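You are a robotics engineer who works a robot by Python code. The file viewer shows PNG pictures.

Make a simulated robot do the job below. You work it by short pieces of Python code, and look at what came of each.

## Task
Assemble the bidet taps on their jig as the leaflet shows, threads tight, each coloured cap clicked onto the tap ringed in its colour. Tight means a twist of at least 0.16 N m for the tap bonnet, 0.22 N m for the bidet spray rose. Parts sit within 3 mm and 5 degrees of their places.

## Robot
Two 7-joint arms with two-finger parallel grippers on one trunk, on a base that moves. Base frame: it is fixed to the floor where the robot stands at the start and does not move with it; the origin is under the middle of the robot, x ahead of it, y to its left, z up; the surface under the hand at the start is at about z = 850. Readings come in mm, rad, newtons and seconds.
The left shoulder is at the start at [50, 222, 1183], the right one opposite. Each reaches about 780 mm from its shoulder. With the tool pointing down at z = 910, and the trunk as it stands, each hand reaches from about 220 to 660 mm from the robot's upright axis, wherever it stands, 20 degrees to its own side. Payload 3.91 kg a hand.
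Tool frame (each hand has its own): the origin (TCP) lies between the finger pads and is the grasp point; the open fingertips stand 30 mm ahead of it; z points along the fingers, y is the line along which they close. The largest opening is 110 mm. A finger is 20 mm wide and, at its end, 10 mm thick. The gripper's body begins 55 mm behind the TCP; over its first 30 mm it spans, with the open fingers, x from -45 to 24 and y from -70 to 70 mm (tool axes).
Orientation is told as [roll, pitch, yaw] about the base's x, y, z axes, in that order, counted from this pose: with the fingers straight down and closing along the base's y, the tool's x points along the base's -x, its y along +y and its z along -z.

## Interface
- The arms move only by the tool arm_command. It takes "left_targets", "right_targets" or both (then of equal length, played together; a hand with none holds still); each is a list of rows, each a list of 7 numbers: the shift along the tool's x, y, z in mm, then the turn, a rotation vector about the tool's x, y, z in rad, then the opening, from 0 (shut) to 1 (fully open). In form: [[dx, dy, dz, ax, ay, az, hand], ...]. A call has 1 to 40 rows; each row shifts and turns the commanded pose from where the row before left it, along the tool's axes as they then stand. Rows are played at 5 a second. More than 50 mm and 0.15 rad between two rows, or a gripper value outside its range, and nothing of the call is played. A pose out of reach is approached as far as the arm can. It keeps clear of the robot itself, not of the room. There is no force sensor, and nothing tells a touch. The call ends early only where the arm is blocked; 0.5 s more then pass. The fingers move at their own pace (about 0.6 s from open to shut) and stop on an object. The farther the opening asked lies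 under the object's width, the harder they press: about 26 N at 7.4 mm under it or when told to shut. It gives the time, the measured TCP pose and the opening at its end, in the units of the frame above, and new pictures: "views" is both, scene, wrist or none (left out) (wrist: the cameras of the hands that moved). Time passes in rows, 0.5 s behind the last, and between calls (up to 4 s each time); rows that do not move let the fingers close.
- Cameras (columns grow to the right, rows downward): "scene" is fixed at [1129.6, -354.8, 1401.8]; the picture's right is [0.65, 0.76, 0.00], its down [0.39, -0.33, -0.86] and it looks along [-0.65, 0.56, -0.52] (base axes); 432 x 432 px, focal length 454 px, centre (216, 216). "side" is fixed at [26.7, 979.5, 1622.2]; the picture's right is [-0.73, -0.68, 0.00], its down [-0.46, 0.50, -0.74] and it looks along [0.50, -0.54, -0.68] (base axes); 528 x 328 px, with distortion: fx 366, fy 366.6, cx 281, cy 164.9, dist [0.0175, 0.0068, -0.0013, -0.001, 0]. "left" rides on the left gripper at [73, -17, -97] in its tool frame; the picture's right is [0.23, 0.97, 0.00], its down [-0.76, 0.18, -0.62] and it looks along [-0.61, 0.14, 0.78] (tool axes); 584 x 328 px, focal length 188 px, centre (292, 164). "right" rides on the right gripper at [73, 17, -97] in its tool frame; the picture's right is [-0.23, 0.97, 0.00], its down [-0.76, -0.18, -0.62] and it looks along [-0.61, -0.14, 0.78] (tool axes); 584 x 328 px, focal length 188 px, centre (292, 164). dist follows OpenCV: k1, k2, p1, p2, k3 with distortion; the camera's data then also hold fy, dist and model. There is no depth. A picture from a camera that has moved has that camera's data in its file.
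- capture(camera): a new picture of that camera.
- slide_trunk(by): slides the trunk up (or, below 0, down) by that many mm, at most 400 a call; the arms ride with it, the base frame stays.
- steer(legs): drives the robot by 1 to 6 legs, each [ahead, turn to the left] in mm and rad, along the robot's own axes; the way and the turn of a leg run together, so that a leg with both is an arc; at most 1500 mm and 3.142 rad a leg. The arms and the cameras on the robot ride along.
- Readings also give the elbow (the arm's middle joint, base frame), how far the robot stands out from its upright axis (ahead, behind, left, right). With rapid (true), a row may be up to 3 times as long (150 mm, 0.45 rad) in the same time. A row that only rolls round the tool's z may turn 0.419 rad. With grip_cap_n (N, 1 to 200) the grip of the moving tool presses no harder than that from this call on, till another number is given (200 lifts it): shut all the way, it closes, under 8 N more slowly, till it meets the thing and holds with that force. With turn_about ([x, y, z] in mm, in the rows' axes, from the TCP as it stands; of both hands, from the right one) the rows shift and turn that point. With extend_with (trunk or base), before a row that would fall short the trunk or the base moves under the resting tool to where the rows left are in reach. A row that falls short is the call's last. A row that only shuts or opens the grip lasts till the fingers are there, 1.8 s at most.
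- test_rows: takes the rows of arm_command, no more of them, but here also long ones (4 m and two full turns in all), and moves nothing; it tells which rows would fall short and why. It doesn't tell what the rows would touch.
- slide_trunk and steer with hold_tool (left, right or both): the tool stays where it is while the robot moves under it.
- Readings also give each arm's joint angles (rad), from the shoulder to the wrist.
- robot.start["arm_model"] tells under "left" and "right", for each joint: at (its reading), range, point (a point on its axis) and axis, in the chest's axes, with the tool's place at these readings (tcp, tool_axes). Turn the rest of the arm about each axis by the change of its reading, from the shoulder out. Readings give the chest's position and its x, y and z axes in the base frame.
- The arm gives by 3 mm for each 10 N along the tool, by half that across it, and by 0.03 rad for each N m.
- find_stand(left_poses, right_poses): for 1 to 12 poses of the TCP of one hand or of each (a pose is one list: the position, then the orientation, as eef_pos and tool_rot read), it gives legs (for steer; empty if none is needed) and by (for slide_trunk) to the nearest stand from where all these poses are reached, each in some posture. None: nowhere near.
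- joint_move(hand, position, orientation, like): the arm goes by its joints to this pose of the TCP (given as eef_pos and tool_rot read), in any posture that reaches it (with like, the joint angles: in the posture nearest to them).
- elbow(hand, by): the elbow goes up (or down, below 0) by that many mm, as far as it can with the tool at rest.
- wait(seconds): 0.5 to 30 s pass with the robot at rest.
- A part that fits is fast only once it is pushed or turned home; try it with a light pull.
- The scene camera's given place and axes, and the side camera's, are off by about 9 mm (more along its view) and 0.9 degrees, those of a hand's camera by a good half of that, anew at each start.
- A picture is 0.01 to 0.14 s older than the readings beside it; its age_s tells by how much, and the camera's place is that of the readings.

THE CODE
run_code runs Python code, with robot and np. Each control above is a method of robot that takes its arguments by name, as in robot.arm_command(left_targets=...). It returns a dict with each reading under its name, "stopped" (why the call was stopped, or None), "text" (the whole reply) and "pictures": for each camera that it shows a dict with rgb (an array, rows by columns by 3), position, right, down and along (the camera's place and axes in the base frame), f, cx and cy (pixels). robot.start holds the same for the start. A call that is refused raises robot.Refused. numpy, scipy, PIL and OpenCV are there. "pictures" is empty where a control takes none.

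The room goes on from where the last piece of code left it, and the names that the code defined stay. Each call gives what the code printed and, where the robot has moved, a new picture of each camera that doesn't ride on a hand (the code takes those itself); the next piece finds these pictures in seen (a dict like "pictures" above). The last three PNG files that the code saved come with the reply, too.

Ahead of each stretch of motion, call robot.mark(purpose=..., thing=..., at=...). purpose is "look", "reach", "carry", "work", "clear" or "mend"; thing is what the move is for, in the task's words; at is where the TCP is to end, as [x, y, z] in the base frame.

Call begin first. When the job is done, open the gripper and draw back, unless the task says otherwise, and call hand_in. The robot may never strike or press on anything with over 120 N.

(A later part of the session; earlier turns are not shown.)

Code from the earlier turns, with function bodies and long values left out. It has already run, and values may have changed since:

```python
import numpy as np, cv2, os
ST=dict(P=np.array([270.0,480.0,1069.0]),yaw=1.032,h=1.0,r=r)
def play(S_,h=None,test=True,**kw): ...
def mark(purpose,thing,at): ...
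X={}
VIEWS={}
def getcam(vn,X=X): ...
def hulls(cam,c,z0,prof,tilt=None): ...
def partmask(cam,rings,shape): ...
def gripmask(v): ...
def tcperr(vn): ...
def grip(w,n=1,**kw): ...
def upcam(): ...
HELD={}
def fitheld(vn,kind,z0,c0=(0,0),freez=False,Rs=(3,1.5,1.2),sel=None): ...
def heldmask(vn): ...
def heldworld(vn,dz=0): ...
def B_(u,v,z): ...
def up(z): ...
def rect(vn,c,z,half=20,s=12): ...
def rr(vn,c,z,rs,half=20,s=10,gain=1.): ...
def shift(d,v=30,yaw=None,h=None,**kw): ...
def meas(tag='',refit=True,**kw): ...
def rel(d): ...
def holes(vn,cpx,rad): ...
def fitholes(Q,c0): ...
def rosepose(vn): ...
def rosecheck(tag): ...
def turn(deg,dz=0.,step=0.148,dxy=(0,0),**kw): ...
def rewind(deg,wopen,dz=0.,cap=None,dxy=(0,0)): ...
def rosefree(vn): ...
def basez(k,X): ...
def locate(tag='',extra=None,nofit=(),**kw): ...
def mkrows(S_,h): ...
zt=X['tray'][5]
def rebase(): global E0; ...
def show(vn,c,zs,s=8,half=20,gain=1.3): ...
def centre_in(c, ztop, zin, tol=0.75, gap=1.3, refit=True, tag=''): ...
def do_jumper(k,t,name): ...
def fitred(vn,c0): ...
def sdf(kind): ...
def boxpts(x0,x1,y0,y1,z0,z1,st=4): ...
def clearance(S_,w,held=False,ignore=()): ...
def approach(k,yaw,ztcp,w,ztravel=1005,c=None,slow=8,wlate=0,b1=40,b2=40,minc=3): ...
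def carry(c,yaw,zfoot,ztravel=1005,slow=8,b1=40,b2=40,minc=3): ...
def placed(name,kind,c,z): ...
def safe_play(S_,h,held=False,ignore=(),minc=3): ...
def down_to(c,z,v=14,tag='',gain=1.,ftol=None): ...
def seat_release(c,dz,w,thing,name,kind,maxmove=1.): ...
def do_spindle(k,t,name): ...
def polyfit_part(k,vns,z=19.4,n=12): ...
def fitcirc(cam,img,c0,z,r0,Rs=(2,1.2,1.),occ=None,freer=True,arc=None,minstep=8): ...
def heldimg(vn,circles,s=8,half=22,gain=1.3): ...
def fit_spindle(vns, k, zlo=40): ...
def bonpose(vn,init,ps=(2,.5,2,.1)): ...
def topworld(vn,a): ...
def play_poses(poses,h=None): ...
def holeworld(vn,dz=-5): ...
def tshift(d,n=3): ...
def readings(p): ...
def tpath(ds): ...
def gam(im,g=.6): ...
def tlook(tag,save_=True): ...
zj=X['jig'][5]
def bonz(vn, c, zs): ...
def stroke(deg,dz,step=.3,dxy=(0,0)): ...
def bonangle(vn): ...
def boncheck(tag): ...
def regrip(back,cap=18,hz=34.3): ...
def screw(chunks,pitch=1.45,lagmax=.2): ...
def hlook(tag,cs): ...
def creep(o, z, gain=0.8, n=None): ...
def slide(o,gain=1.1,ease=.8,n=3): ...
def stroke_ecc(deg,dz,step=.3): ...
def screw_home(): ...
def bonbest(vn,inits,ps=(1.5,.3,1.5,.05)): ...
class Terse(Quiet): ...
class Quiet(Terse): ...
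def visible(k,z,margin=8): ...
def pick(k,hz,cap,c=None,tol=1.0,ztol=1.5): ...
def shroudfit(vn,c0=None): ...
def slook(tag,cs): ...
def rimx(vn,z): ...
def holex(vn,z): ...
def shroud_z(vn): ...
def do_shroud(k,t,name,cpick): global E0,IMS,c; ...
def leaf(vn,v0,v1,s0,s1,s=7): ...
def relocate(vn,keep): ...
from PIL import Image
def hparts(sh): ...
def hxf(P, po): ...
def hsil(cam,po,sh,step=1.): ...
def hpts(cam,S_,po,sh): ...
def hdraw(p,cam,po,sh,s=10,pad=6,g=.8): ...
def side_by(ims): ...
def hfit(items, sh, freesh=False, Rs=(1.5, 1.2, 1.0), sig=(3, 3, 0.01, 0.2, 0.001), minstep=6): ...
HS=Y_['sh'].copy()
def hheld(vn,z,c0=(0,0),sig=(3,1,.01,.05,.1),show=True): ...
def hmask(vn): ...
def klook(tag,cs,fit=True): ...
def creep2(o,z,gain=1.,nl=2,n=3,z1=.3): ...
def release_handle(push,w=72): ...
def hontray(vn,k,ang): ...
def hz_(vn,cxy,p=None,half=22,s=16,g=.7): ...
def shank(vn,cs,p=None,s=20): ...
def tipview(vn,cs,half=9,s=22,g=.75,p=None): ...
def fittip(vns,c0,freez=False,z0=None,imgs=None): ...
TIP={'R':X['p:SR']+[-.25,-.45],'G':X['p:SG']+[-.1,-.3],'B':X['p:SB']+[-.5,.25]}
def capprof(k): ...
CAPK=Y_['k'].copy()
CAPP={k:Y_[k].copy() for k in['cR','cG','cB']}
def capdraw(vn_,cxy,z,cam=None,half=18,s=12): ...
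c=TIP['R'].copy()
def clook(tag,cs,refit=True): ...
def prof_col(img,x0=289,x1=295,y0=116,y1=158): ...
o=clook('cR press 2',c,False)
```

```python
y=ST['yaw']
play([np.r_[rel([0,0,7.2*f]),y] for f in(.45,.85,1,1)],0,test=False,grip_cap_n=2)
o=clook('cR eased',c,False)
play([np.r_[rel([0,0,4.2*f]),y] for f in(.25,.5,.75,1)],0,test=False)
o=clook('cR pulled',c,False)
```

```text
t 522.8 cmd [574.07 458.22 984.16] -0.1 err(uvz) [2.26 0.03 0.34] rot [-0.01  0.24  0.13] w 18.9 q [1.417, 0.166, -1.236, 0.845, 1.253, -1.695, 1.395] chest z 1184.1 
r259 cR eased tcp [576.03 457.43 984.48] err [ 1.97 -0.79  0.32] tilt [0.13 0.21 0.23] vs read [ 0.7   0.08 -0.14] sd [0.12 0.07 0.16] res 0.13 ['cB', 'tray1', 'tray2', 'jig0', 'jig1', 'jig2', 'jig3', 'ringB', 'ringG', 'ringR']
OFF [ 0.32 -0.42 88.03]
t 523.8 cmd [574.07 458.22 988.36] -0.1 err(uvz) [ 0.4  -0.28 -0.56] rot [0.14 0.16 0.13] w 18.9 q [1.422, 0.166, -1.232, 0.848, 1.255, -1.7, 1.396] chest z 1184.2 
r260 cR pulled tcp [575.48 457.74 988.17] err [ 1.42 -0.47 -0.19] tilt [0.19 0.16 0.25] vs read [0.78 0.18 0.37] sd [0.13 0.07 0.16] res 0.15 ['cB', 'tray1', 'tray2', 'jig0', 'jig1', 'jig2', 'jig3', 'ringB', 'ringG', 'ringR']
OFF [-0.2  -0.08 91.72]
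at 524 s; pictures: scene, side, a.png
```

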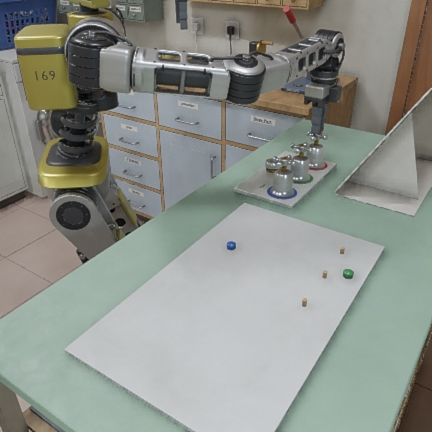

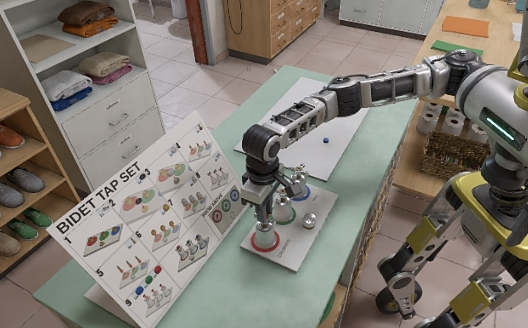

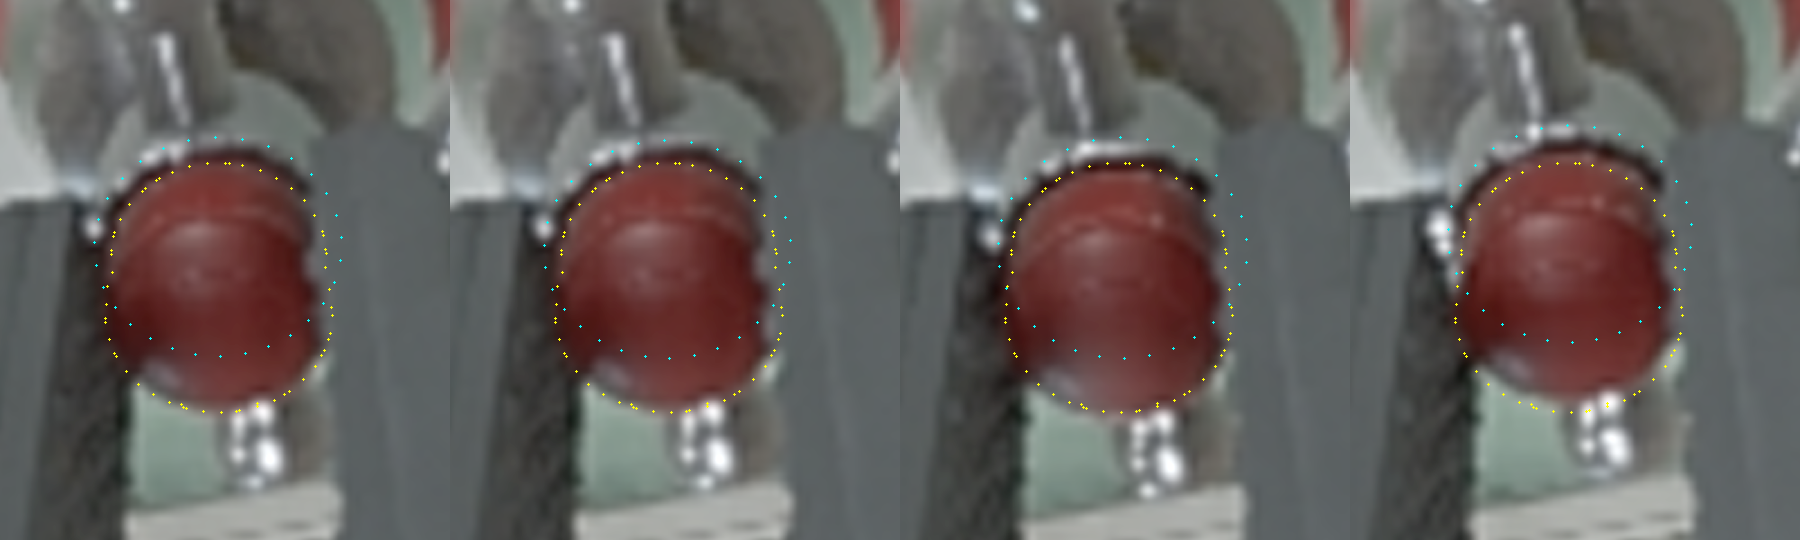

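```python
mark('clear','red cap',B_(*c,zj+88.45+36))
grip(34,grip_cap_n=24)
placed('cRp','cap',c,88.5)
vn=locate('cR released')
def placedfit(vn,cs,zc=88.6):
    cam=getcam(vn);v=VIEWS[vn];occ=cv2.dilate(partmask(None,hulls(cam,cs,zj+zc,capprof(CAPK))[0],(328,584)),np.ones((11,11),np.uint8))|gripmask(v)
    Y_=hfit(([(cam,v['img'],occ,'h')],dict(h=np.r_[cs,zj+74.3,0,0])),HS,Rs=(2,1.5,1.2),sig=(2,2,.01,.1,.1))
    Image.fromarray(side_by([hdraw(v['p'],cam,Y_['h'],HS,8,10),capdraw(vn,cs,zj+zc,None,22,16)])).save('b.png')
placedfit(vn,c)
```

```text
t 525.2 cmd [574.07 458.22 988.36] -0.1 err(uvz) [-1.03  0.53 -0.06] rot [0.14 0.16 0.13] w 33.8 q [1.422, 0.164, -1.232, 0.85, 1.255, -1.702, 1.4] chest z 1184.2 
r261 cR released tcp [574.15 457.99 988.51] err [ 0.08 -0.22  0.15] tilt [0.19 0.16 0.24] vs read [ 0.67  0.25 -0.22] sd [0.13 0.07 0.17] res 0.14 ['cB', 'tray1', 'tray2', 'jig0', 'jig1', 'jig2', 'jig3', 'ringB', 'ringG', 'ringR']
h [575.68 458.09 938.15] ang [-0.67 -1.82] sd [0.07 0.07 0.01] [0.22 0.7 ] n 136 res 0.21
at 525 s; pictures: scene, side, b.png
```

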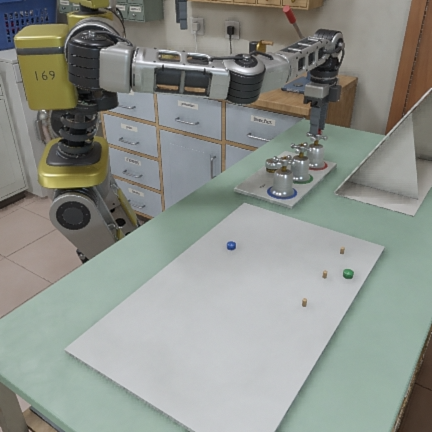

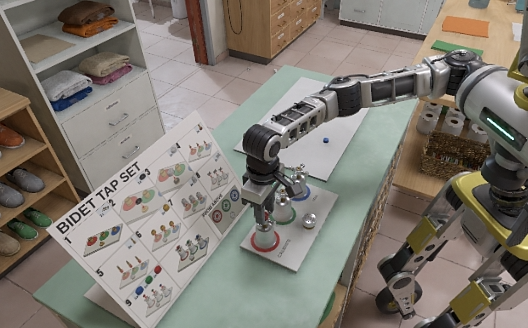

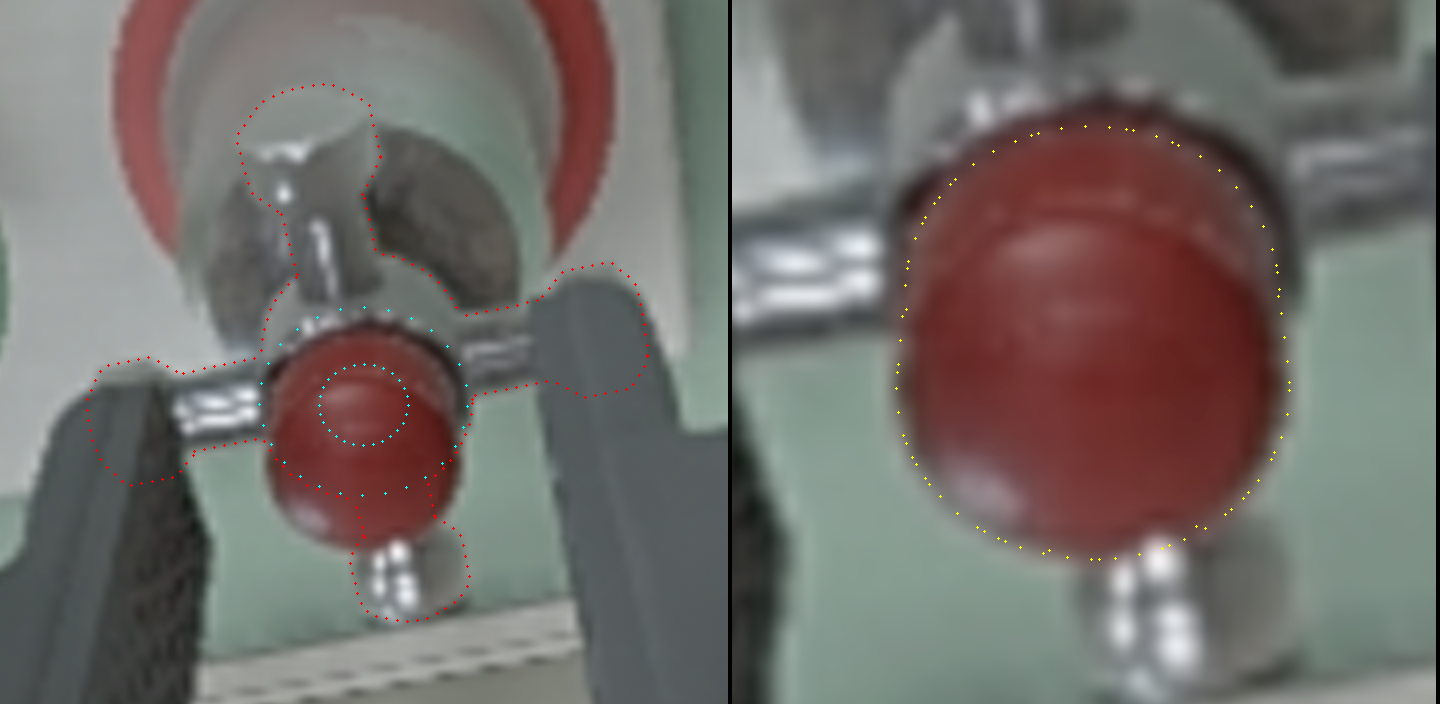

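```python
rebase()
for k in['cG','cB']: X['p:'+k]=CAPP[k].copy()
mark('reach','green cap',B_(*X['p:cG'],zt+32.5))
approach('cG',0,zt+30+17,34,ztravel=1016,b1=22,b2=60)
vn=locate('cG hover')
vn=pick('cG',2.0,24,tol=1.5,ztol=1.2)
fitheld(vn,'cap',HELD['z'],Rs=(2,1.5,1.2));print(HELD,X['p:cG']-X['c:'+vn][:2])
Image.fromarray(capdraw(vn,HELD['c'],HELD['z'],upcam(),30,14)).save('a.png')
```

```text
clear {'HR': 5.5, 'cRp': 7.0, 'cG': 10.6, 'SR': 14.0}
t 529.1 cmd [820.77  51.48 904.79] 0.0 err(uvz) [ 0.42  0.25 -1.39] rot [0.13 0.16 0.03] w 33.8 q [1.14, 0.998, -1.075, 0.761, 1.326, -1.492, 0.475] chest z 1185.4 
r262 cG hover tcp [821.81  50.82 904.04] err [ 1.04 -0.65 -0.74] tilt [0.22 0.12 0.09] vs read [-0.12 -0.46  0.59] sd [0.12 0.08 0.14] res 0.07 ['cG', 'tray1', 'tray3']
OFF [ 1.04 -0.65 14.26]
t 530.1 cmd [820.15  51.87 890.53] 0.0 err(uvz) [-0.07 -0.04 -0.83] rot [0.13 0.16 0.03] w 33.8 q [1.115, 0.984, -1.072, 0.745, 1.326, -1.464, 0.471] chest z 1185.4 
r263 cG down tcp [820.61  52.59 890.83] err [0.46 0.72 0.3 ] tilt [0.21 0.11 0.11] vs read [0.55 0.41 0.91] sd [0.11 0.07 0.12] res 0.07 ['cG', 'tray1', 'tray3']
OFF [-0.16  1.11  1.04]
t 531.0 cmd [820.15  51.87 890.53] 0.0 err(uvz) [-0.14  0.08 -0.93] rot [ 0.03 -0.11  0.03] w 17.8 q [1.114, 0.986, -1.073, 0.75, 1.323, -1.463, 0.476] chest z 1185.4 
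r264 cG gripped tcp [820.58  52.62 890.58] err [0.43 0.75 0.05] tilt [-0.03 -0.08  0.1 ] vs read [0.28 0.54 0.69] sd [0.41 0.47 0.52] res 0.06 ['tray1', 'tray3']
held cap [ 0.43 -0.08] [-32.79] sd {'c': array([0.06, 0.13])} n 54 res 0.07
{'kind': 'cap', 'c': array([ 0.43, -0.08]), 'z': np.float64(-32.78977718227611)} [ 0.19 -1.14]
at 531 s; pictures: scene, side, a.png
```

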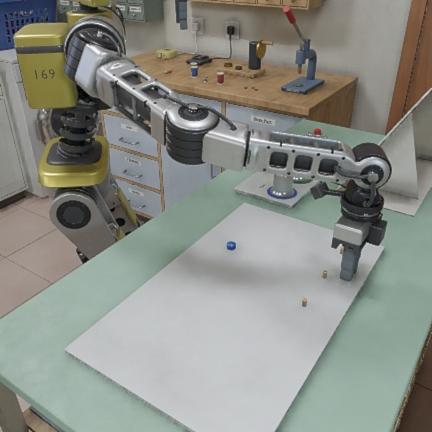

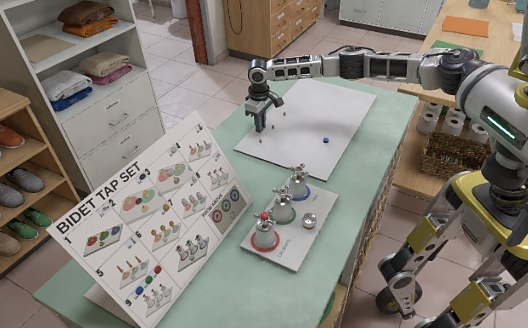

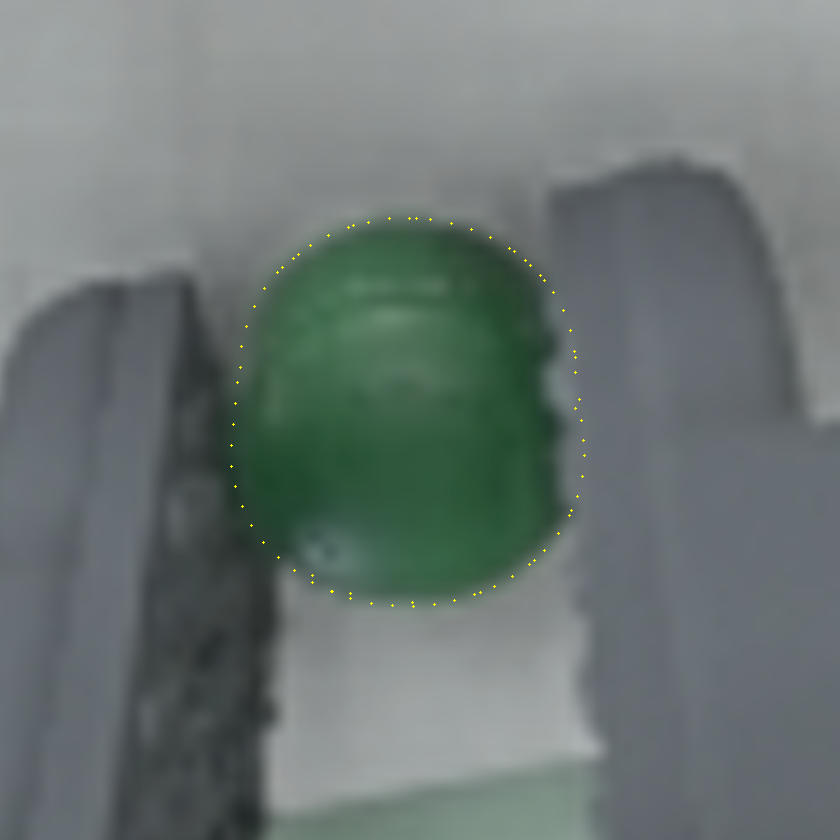

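```python
HELD['z']=-32.9;HELD['c']=np.array([.4,-.03])
c=TIP['G'].copy()+[.1,-.05];IMS=[]
mark('carry','green cap',B_(*c,zj+88.45+32.9))
carry(c,-.1,zj+95.4+9,ztravel=1020,b1=90,b2=14)
o=clook('cG over green',c)
assert ST['r']['right_width']>16
creep(o,98.4,.7)
o=clook('cG above tip',c,False)
```

```text
clear {'SG': 11.0, 'HG': 15.5}
t 534.7 cmd [ 575.9   363.1  1001.15] -0.1 err(uvz) [ 1.48 -0.2  -1.65] rot [-0.08 -0.14  0.13] w 17.8 q [1.333, 0.525, -1.173, 1.393, 1.314, -1.801, 1.557] chest z 1183.9 
r265 cG over green tcp [577.75 361.82 999.9 ] err [ 1.84 -1.28 -1.25] tilt [-0.05 -0.09  0.24] vs read [ 0.68 -0.8   0.36] sd [0.13 0.08 0.11] res 0.1 ['cB', 'tray1', 'tray2', 'jig1', 'jig2', 'jig3', 'ringB', 'ringG', 'ringR']
held cap [ 0.31 -0.02] [-32.9] sd {'c': array([0.08, 0.15])} n 51 res 0.21
OFF [  1.89  -1.31 103.15]
t 535.5 cmd [574.58 364.02 996.4 ] -0.1 err(uvz) [ 0.87  0.14 -1.5 ] rot [-0.1  -0.09  0.13] w 17.8 q [1.326, 0.522, -1.176, 1.391, 1.307, -1.794, 1.559] chest z 1183.9 
r266 cG above tip tcp [576.14 363.51 995.33] err [ 1.56 -0.51 -1.07] tilt [-0.07 -0.08  0.26] vs read [-0.21 -0.26  0.08] sd [0.13 0.08 0.11] res 0.09 ['cB', 'tray1', 'tray2', 'jig1', 'jig2', 'jig3', 'ringB', 'ringG', 'ringR']
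OFF [ 0.28  0.37 98.58]
at 536 s; pictures: scene, side, a.png
```

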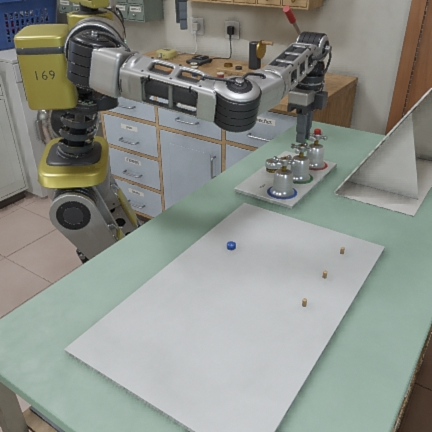

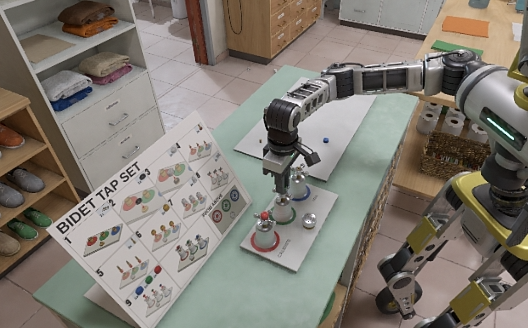

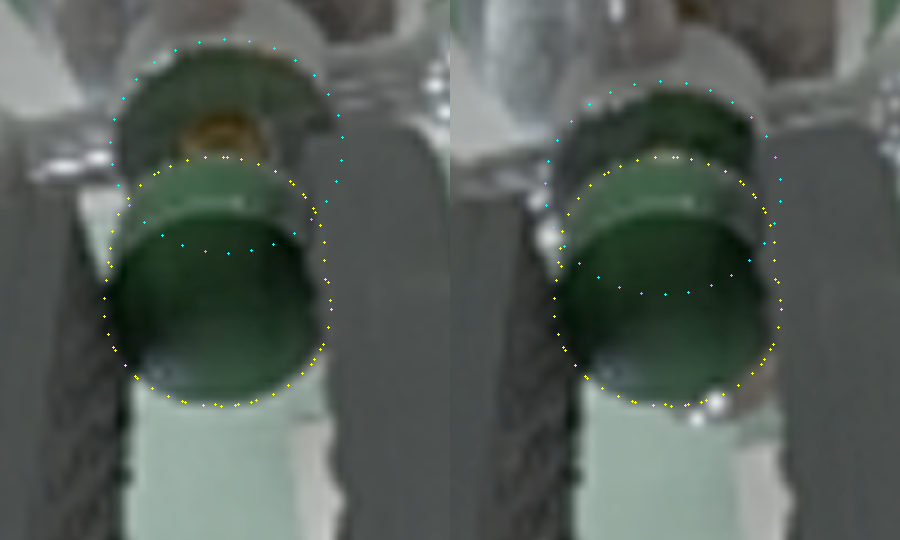

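```python
creep2(o,92.8,.5,nl=1,n=3,z1=1.)
o=clook('cG entering',c,False)
if o[2]<93.8:
    mark('work','green cap',B_(*c,zj+88.45+32.9))
    creep(o,81.3,.4)
    o=clook('cG pressed',c,False)
```

```text
t 536.7 cmd [574.44 363.83 990.62] -0.1 err(uvz) [-0.04  1.04 -1.42] rot [-0.08 -0.14  0.13] w 17.8 q [1.318, 0.517, -1.18, 1.388, 1.3, -1.784, 1.559] chest z 1183.9 
r267 cG entering tcp [575.4  364.66 989.72] err [ 0.97  0.83 -0.9 ] tilt [-0.06 -0.14  0.23] vs read [ 0.56 -0.28  0.05] sd [0.12 0.07 0.11] res 0.1 ['cB', 'tray1', 'tray2', 'jig1', 'jig2', 'jig3', 'ringB', 'ringG', 'ringR']
OFF [-0.42  1.53 92.97]
t 538.1 cmd [574.61 363.22 978.95] -0.1 err(uvz) [0.23 0.59 6.35] rot [-0.03 -0.31  0.24] w 17.8 q [1.319, 0.525, -1.203, 1.393, 1.306, -1.761, 1.56] chest z 1183.4 
r268 cG pressed tcp [575.52 363.51 985.38] err [0.92 0.29 6.43] tilt [ 0.04 -0.33  0.26] vs read [ 0.23 -0.28  0.57] sd [0.12 0.07 0.1 ] res 0.09 ['cB', 'tray1', 'tray2', 'jig1', 'jig2', 'jig3', 'ringB', 'ringG', 'ringR']
OFF [-0.19  0.43 88.64]
at 538 s; pictures: scene, side, a.png
```

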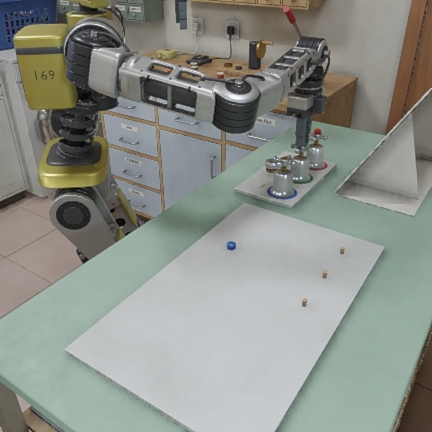

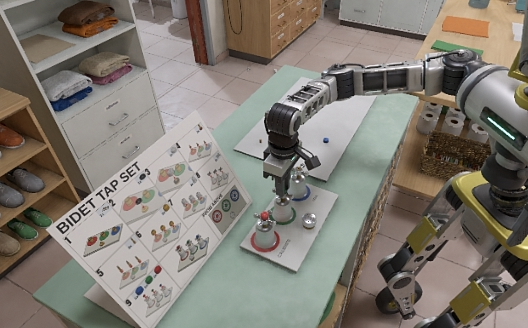

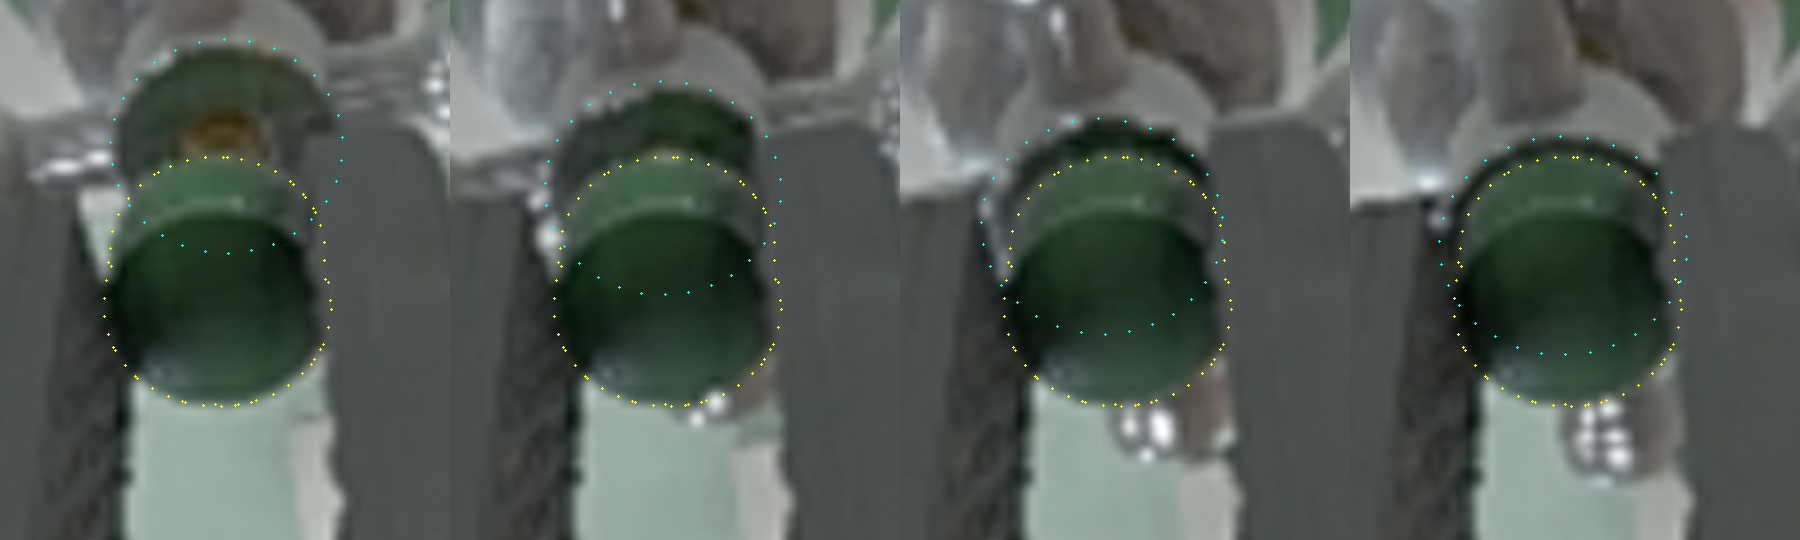

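```python
y=ST['yaw']
play([np.r_[rel([0,0,7.0*f]),y] for f in(.45,.85,1)],0,test=False)
o=clook('cG eased',c,False)
play([np.r_[rel([0,0,4.6*f]),y] for f in(0,.2,.4,.6,.8,1)],0,test=False,grip_cap_n=3.5)
o=clook('cG pulled',c,False)
```

```text
t 538.7 cmd [574.61 363.22 985.95] -0.1 err(uvz) [-0.17  0.29 -0.35] rot [-0.05 -0.25  0.24] w 17.8 q [1.319, 0.531, -1.203, 1.401, 1.309, -1.765, 1.566] chest z 1185.3 
r269 cG eased tcp [575.49 363.06 985.47] err [ 0.88 -0.17 -0.48] tilt [ 0.04 -0.23  0.23] vs read [ 0.49  0.49 -0.29] sd [0.12 0.07 0.1 ] res 0.1 ['cB', 'tray1', 'tray2', 'jig1', 'jig2', 'jig3', 'ringB', 'ringG', 'ringR']
OFF [-0.29 -0.02 88.72]
t 540.2 cmd [574.61 363.22 990.55] -0.1 err(uvz) [ 0.53 -1.67 -3.85] rot [-0.05 -0.25  0.24] w 18.9 q [1.323, 0.532, -1.199, 1.405, 1.311, -1.768, 1.567] chest z 1185.4 
r270 cG pulled tcp [575.35 362.38 987.57] err [ 0.75 -0.84 -2.98] tilt [ 0.06 -0.27  0.21] vs read [-0.15 -0.01 -0.58] sd [0.12 0.07 0.1 ] res 0.1 ['cB', 'tray1', 'tray2', 'jig1', 'jig2', 'jig3', 'ringB', 'ringG', 'ringR']
OFF [-0.4  -0.69 90.82]
at 540 s; pictures: scene, side, a.png
```

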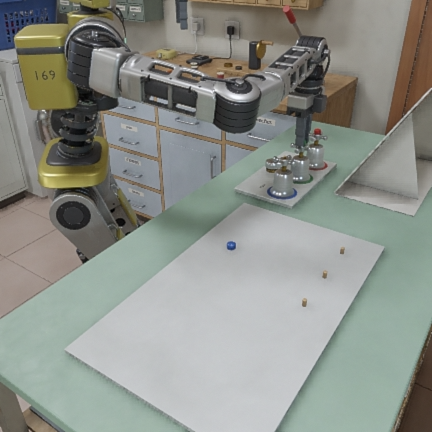

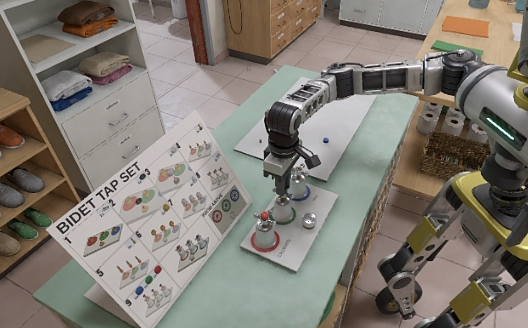

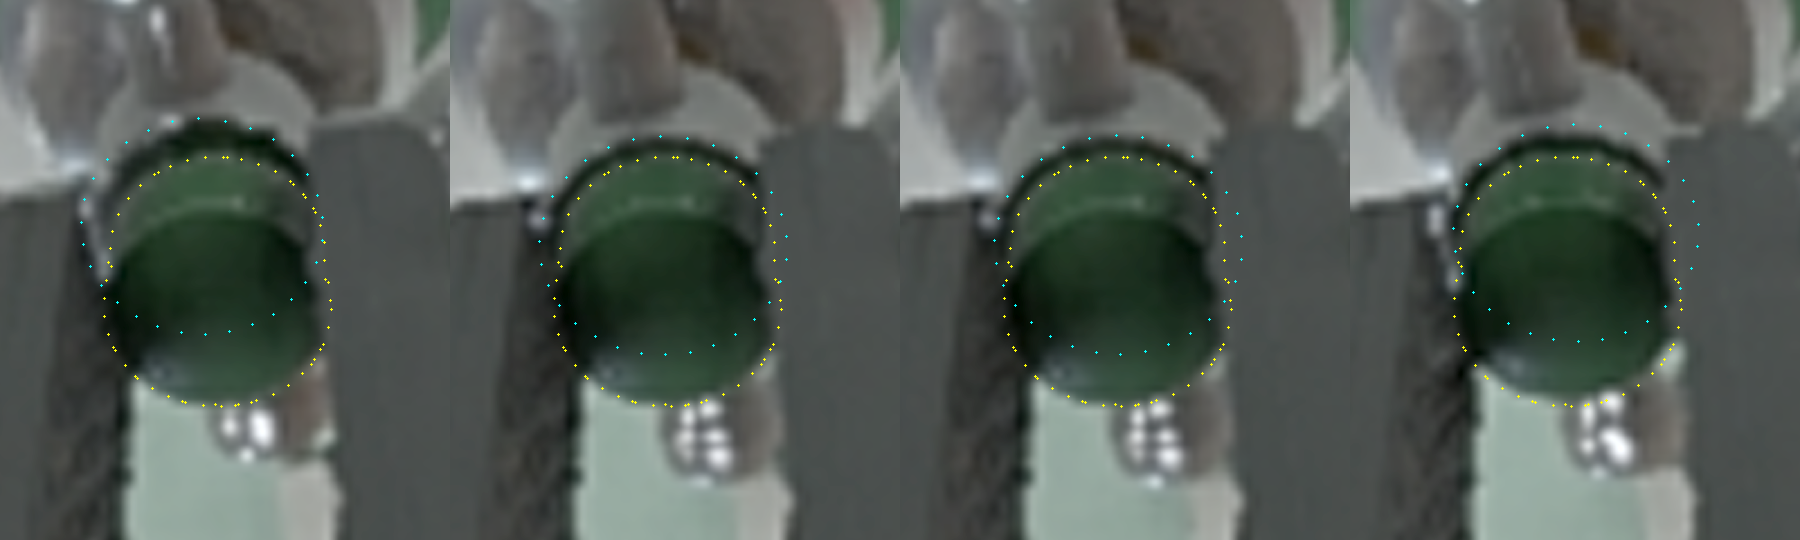

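```python
def letgo_cap(dn,name):
    mark('clear',name,B_(*c,zj+88.45+33.5));y=ST['yaw']
    play([np.r_[rel([0,0,-dn*f]),y] for f in(.5,1,1)],[0,0,34/110],test=False)
letgo_cap(3.8,'green cap')
placed('cGp','cap',c,88.5)
vn=locate('cG released');placedfit(vn,c)
rebase()
mark('reach','blue cap',B_(*X['p:cB'],zt+32.5))
approach('cB',0,zt+30+17,34,ztravel=1016,b1=16,b2=60)
vn=locate('cB hover')
vn=pick('cB',2.0,24,tol=1.5,ztol=1.2)
fitheld(vn,'cap',HELD['z'],Rs=(2,1.5,1.2));print(HELD,X['p:cB']-X['c:'+vn][:2])
Image.fromarray(capdraw(vn,HELD['c'],HELD['z'],upcam(),30,14)).save('a.png')
```

```text
t 541.1 cmd [574.61 363.22 986.75] -0.1 err(uvz) [0.81 0.85 0.45] rot [ 0.06 -0.22  0.24] w 33.7 q [1.321, 0.531, -1.199, 1.398, 1.309, -1.766, 1.562] chest z 1185.5 
r271 cG released tcp [576.04 362.87 987.26] err [ 1.43 -0.35  0.51] tilt [ 0.12 -0.24  0.23] vs read [-0.13 -0.45 -0.6 ] sd [0.12 0.07 0.1 ] res 0.1 ['cB', 'tray1', 'tray2', 'jig1', 'jig2', 'jig3', 'ringB', 'ringG', 'ringR']
h [576.2  362.84 938.15] ang [ 0.45 -0.32] sd [0.06 0.07 0.01] [0.18 0.59] n 161 res 0.26
clear {'HG': 4.5, 'cGp': 7.0, 'cB': 10.6, 'SG': 13.8}
t 544.7 cmd [593.34   9.07 904.79] 0.0 err(uvz) [-0.63  0.48 -1.89] rot [-0.05 -0.25  0.14] w 33.7 q [0.951, 1.709, -1.342, 2.077, 1.447, -1.194, 1.162] chest z 1185.3 
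r272 cB hover tcp [592.64   9.18 902.94] err [-0.7   0.11 -1.85] tilt [-0.   -0.16  0.09] vs read [-0.06  0.16  0.06] sd [0.08 0.07 0.06] res 0.05 ['cB', 'tray2', 'tray3']
OFF [-0.7   0.11 13.15]
t 545.7 cmd [593.75   9.01 891.64] 0.0 err(uvz) [-0.4   0.99 -1.04] rot [ 0.02 -0.06  0.08] w 33.7 q [0.932, 1.691, -1.36, 2.059, 1.428, -1.162, 1.168] chest z 1185.3 
r273 cB down tcp [593.66   9.51 890.88] err [-0.1   0.5  -0.76] tilt [-0.01 -0.12  0.07] vs read [ 0.13  0.16 -0.15] sd [0.08 0.07 0.07] res 0.04 ['cB', 'tray2', 'tray3']
OFF [0.32 0.44 1.1 ]
t 547.0 cmd [593.75   9.01 891.64] 0.0 err(uvz) [-0.62  0.95 -0.94] rot [ 0.02 -0.06  0.08] w 17.7 q [0.932, 1.691, -1.36, 2.059, 1.428, -1.162, 1.168] chest z 1185.3 
r274 cB gripped tcp [593.42   9.3  891.02] err [-0.33  0.29 -0.63] tilt [ 0.02 -0.11  0.09] vs read [ 0.   -0.05 -0.06] sd [0.8  0.49 0.22] res 0.02 ['tray2', 'tray3']
held cap [-0.07 -0.08] [-33.23] sd {'c': array([0.06, 0.13])} n 52 res 0.06
{'kind': 'cap', 'c': array([-0.07, -0.08]), 'z': np.float64(-33.2265385139483)} [-0.09 -0.23]
at 547 s; pictures: scene, side, b.png, a.png
```

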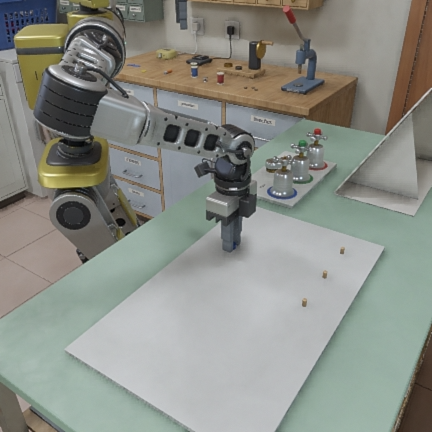

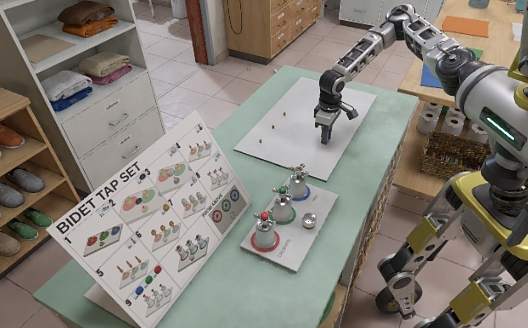

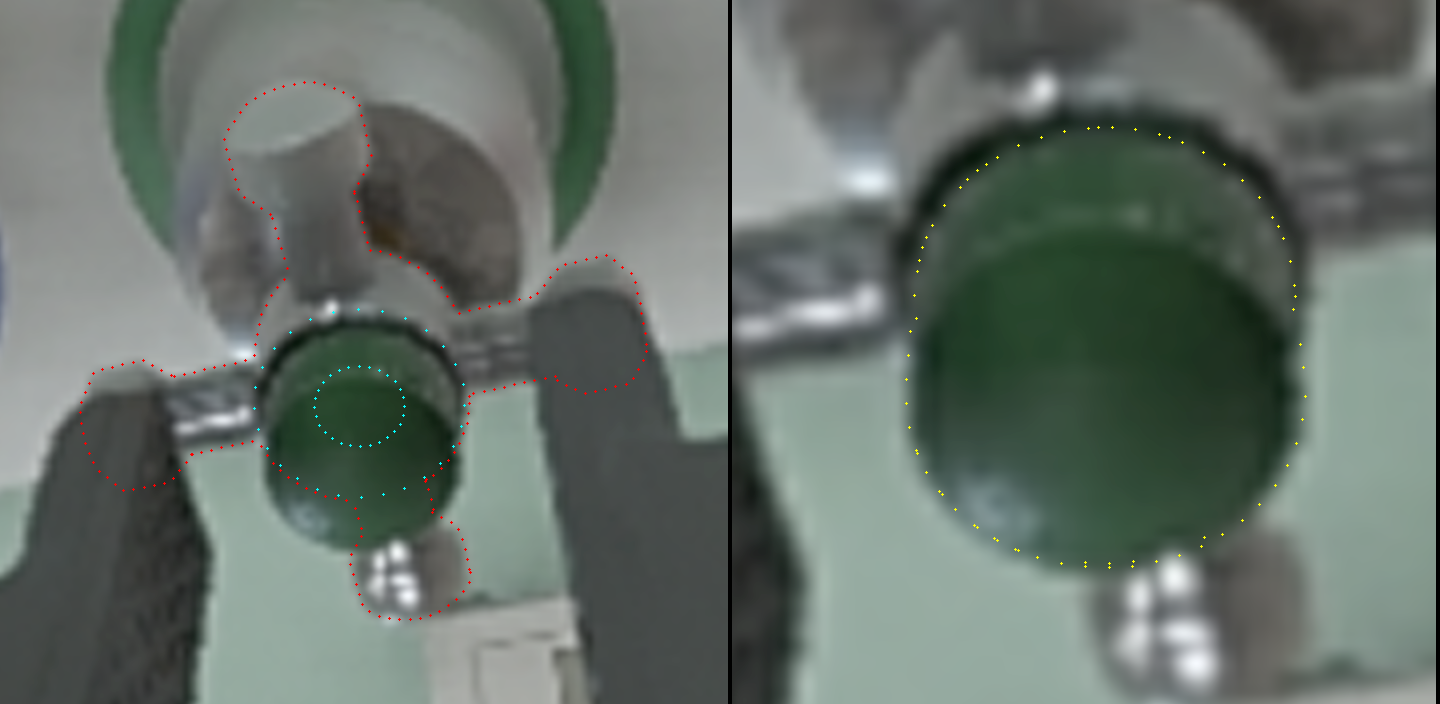

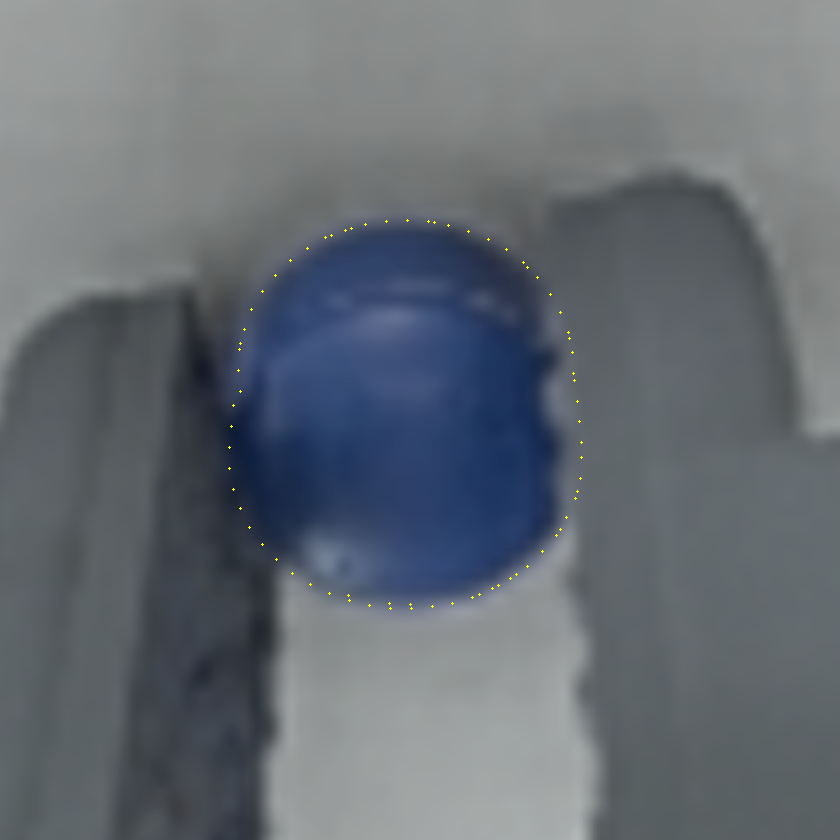

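```python
t=fittip(['r249','r265','r266','r268','r271','r253','r256'],X['p:SB'],True)
c=(TIP['B']+t)/2;IMS=[];print(c-X['p:SB'])
HELD['z']=-33.15;HELD['c']=np.array([-.18,-.03])
mark('carry','blue cap',B_(*c,zj+88.45+33.1))
carry(c,-.1,zj+95.4+9,ztravel=1020,b1=80,b2=14)
o=clook('cB over blue',c)
assert ST['r']['right_width']>16
creep(o,98.2,.7)
o=clook('cB above tip',c,False)
```

```text
tip [-0.36  0.24] z [88.84] b [-0.47] sd [0.08 0.11] views 7
[-0.43  0.25]
clear {'SB': 10.7, 'HB': 15.5}
t 550.1 cmd [ 575.77  268.81 1001.4 ] -0.1 err(uvz) [-0.53 -1.93 -0.8 ] rot [ 0.02 -0.06  0.18] w 17.9 q [1.269, 0.848, -1.152, 1.756, 1.405, -1.791, 1.607] chest z 1184.6 
r275 cB over blue tcp [ 575.69  267.7  1000.45] err [-0.09 -1.11 -0.95] tilt [-0.04 -0.15  0.21] vs read [0.19 0.6  0.16] sd [0.15 0.08 0.1 ] res 0.1 ['tray1', 'tray2', 'jig1', 'jig2', 'ringB', 'ringG', 'ringR']
held cap [-0.61  0.29] [-33.15] sd {'c': array([0.08, 0.15])} n 56 res 0.35
OFF [ -0.    -1.13 103.45]
t 551.1 cmd [575.78 269.6  996.15] -0.1 err(uvz) [-0.85  0.27 -1.05] rot [ 0.02 -0.06  0.18] w 17.9 q [1.26, 0.843, -1.155, 1.751, 1.396, -1.782, 1.606] chest z 1184.6 
r276 cB above tip tcp [575.8  269.3  995.73] err [ 0.03 -0.3  -0.42] tilt [ 0.01 -0.16  0.22] vs read [1.06 0.59 0.32] sd [0.15 0.08 0.09] res 0.1 ['tray1', 'tray2', 'jig1', 'jig2', 'ringB', 'ringG', 'ringR']
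OFF [ 0.12  0.5  98.73]
at 551 s; pictures: scene, side, a.png
```

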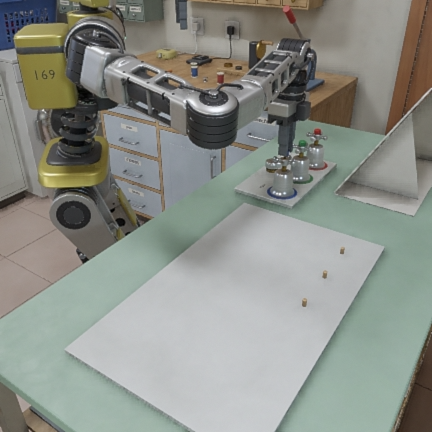

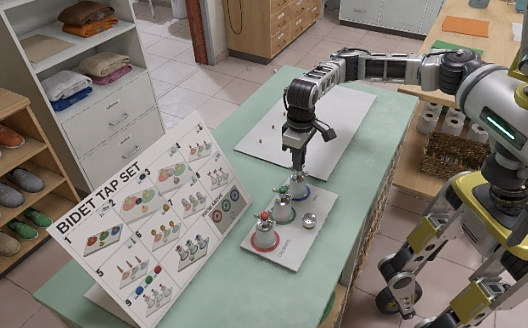

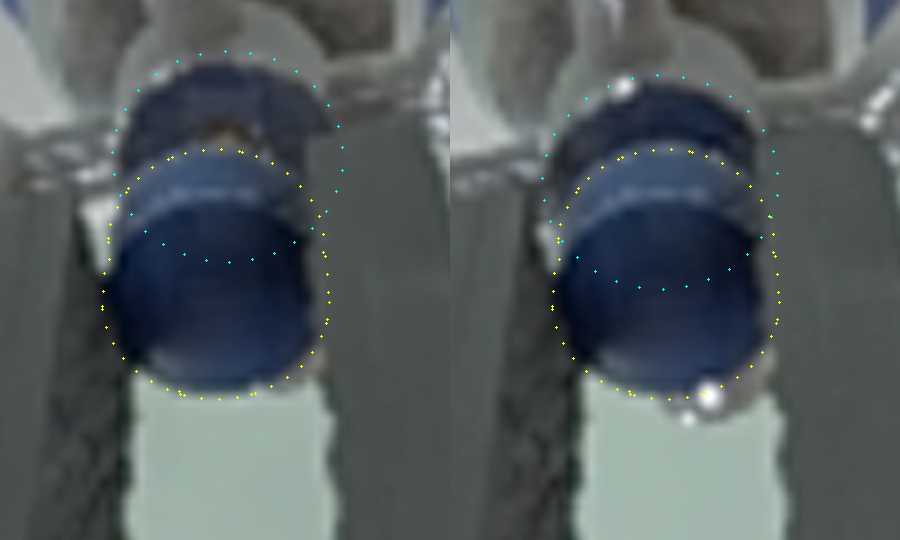

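```python
creep2(o+[-.2,0,0],92.8,.9,nl=1,n=3,z1=1.)
o=clook('cB entering',c,False)
if o[2]<93.8:
    mark('work','blue cap',B_(*c,zj+88.45+33.1))
    creep(o,81.2,.4)
    o=clook('cB pressed',c,False)
```

```text
t 552.3 cmd [575.85 269.15 990.22] -0.1 err(uvz) [-0.55 -0.21 -1.02] rot [ 0.05 -0.17  0.18] w 17.9 q [1.248, 0.845, -1.159, 1.751, 1.386, -1.77, 1.604] chest z 1184.6 
r277 cB entering tcp [576.01 268.79 989.43] err [ 0.16 -0.36 -0.79] tilt [ 0.01 -0.26  0.22] vs read [0.68 0.73 0.27] sd [0.14 0.07 0.09] res 0.09 ['tray1', 'tray2', 'jig1', 'jig2', 'ringB', 'ringG', 'ringR']
OFF [ 0.38 -0.01 92.43]
t 553.8 cmd [575.7  269.16 978.99] -0.1 err(uvz) [-1.2  -0.1   6.31] rot [ 0.27 -0.34  0.13] w 17.9 q [1.239, 0.845, -1.161, 1.751, 1.375, -1.759, 1.602] chest z 1186.1 
r278 cB pressed tcp [575.38 269.07 985.67] err [-0.31 -0.09  6.68] tilt [ 0.17 -0.46  0.19] vs read [ 0.73  0.01 -0.23] sd [0.13 0.07 0.09] res 0.11 ['tray1', 'tray2', 'jig1', 'jig2', 'ringB', 'ringG', 'ringR']
OFF [-0.12  0.36 88.67]
at 554 s; pictures: scene, side, a.png
```

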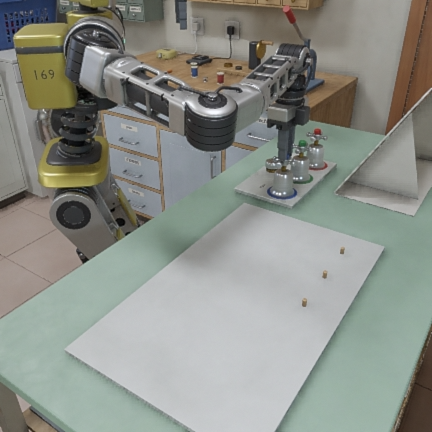

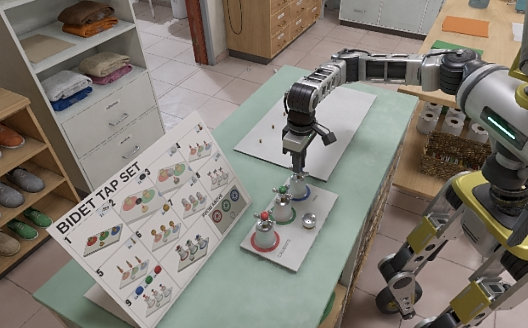

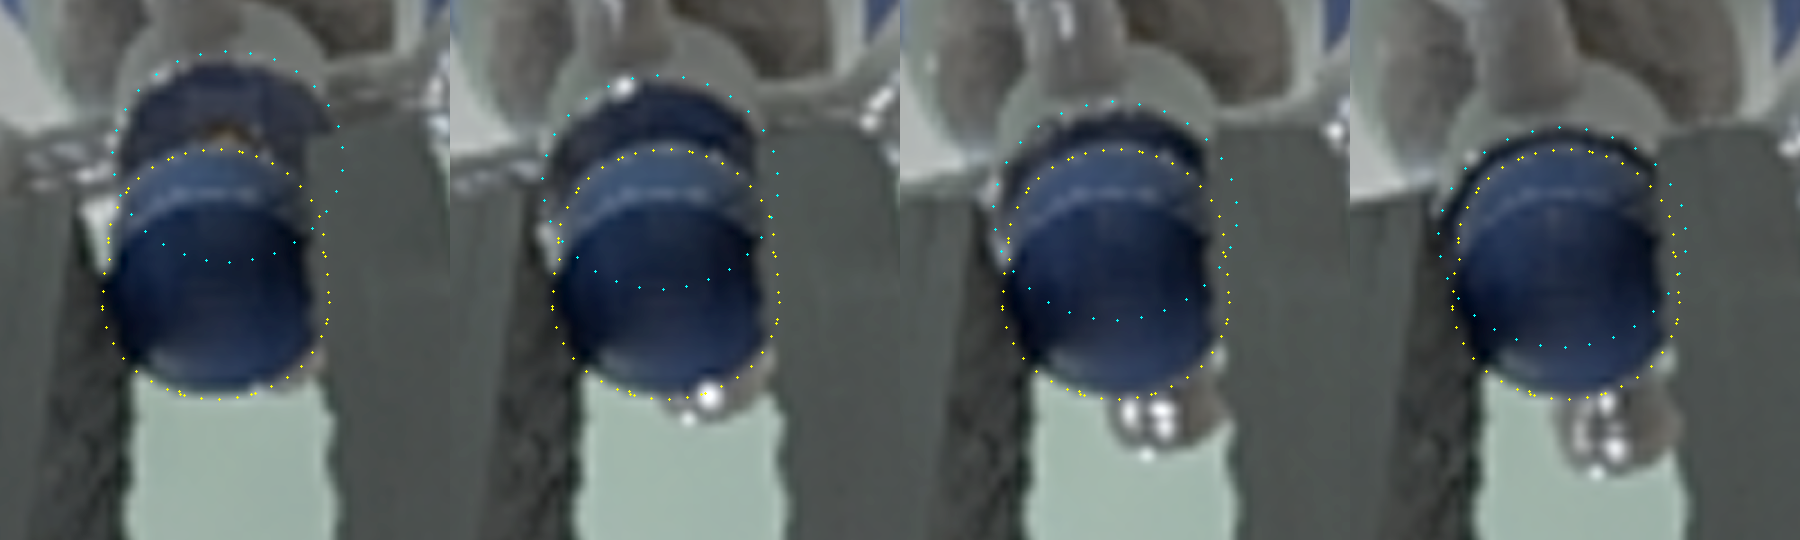

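```python
y=ST['yaw']
play([np.r_[rel([0,0,7.1*f]),y] for f in(.45,.85,1)],0,test=False)
o=clook('cB eased',c,False)
play([np.r_[rel([0,0,4.6*f]),y] for f in(0,.2,.4,.6,.8,1)],0,test=False,grip_cap_n=3.5)
o=clook('cB pulled',c,False)
```

```text
t 554.5 cmd [575.7  269.16 986.09] -0.1 err(uvz) [-1.35 -0.27 -0.69] rot [ 0.2 -0.3  0.3] w 17.9 q [1.239, 0.845, -1.159, 1.756, 1.377, -1.763, 1.606] chest z 1184.0 
r279 cB eased tcp [575.2  269.01 985.79] err [-0.49 -0.15 -0.3 ] tilt [ 0.07 -0.39  0.23] vs read [ 0.56 -0.02  0.42] sd [0.14 0.07 0.09] res 0.11 ['tray1', 'tray2', 'jig1', 'jig2', 'ringB', 'ringG', 'ringR']
OFF [-0.35  0.24 88.79]
t 556.0 cmd [575.7  269.16 990.69] -0.1 err(uvz) [-1.72 -0.47 -2.99] rot [-0.34  0.14  0.19] w 18.7 q [1.244, 0.841, -1.157, 1.749, 1.386, -1.773, 1.602] chest z 1184.1 
r280 cB pulled tcp [575.75 268.83 987.88] err [ 0.06 -0.32 -2.82] tilt [-0.27  0.1   0.24] vs read [ 1.   -0.14  0.44] sd [0.14 0.07 0.09] res 0.1 ['tray1', 'tray2', 'jig1', 'jig2', 'ringB', 'ringG', 'ringR']
OFF [-0.08 -0.13 90.88]
at 556 s; pictures: scene, side, a.png
```

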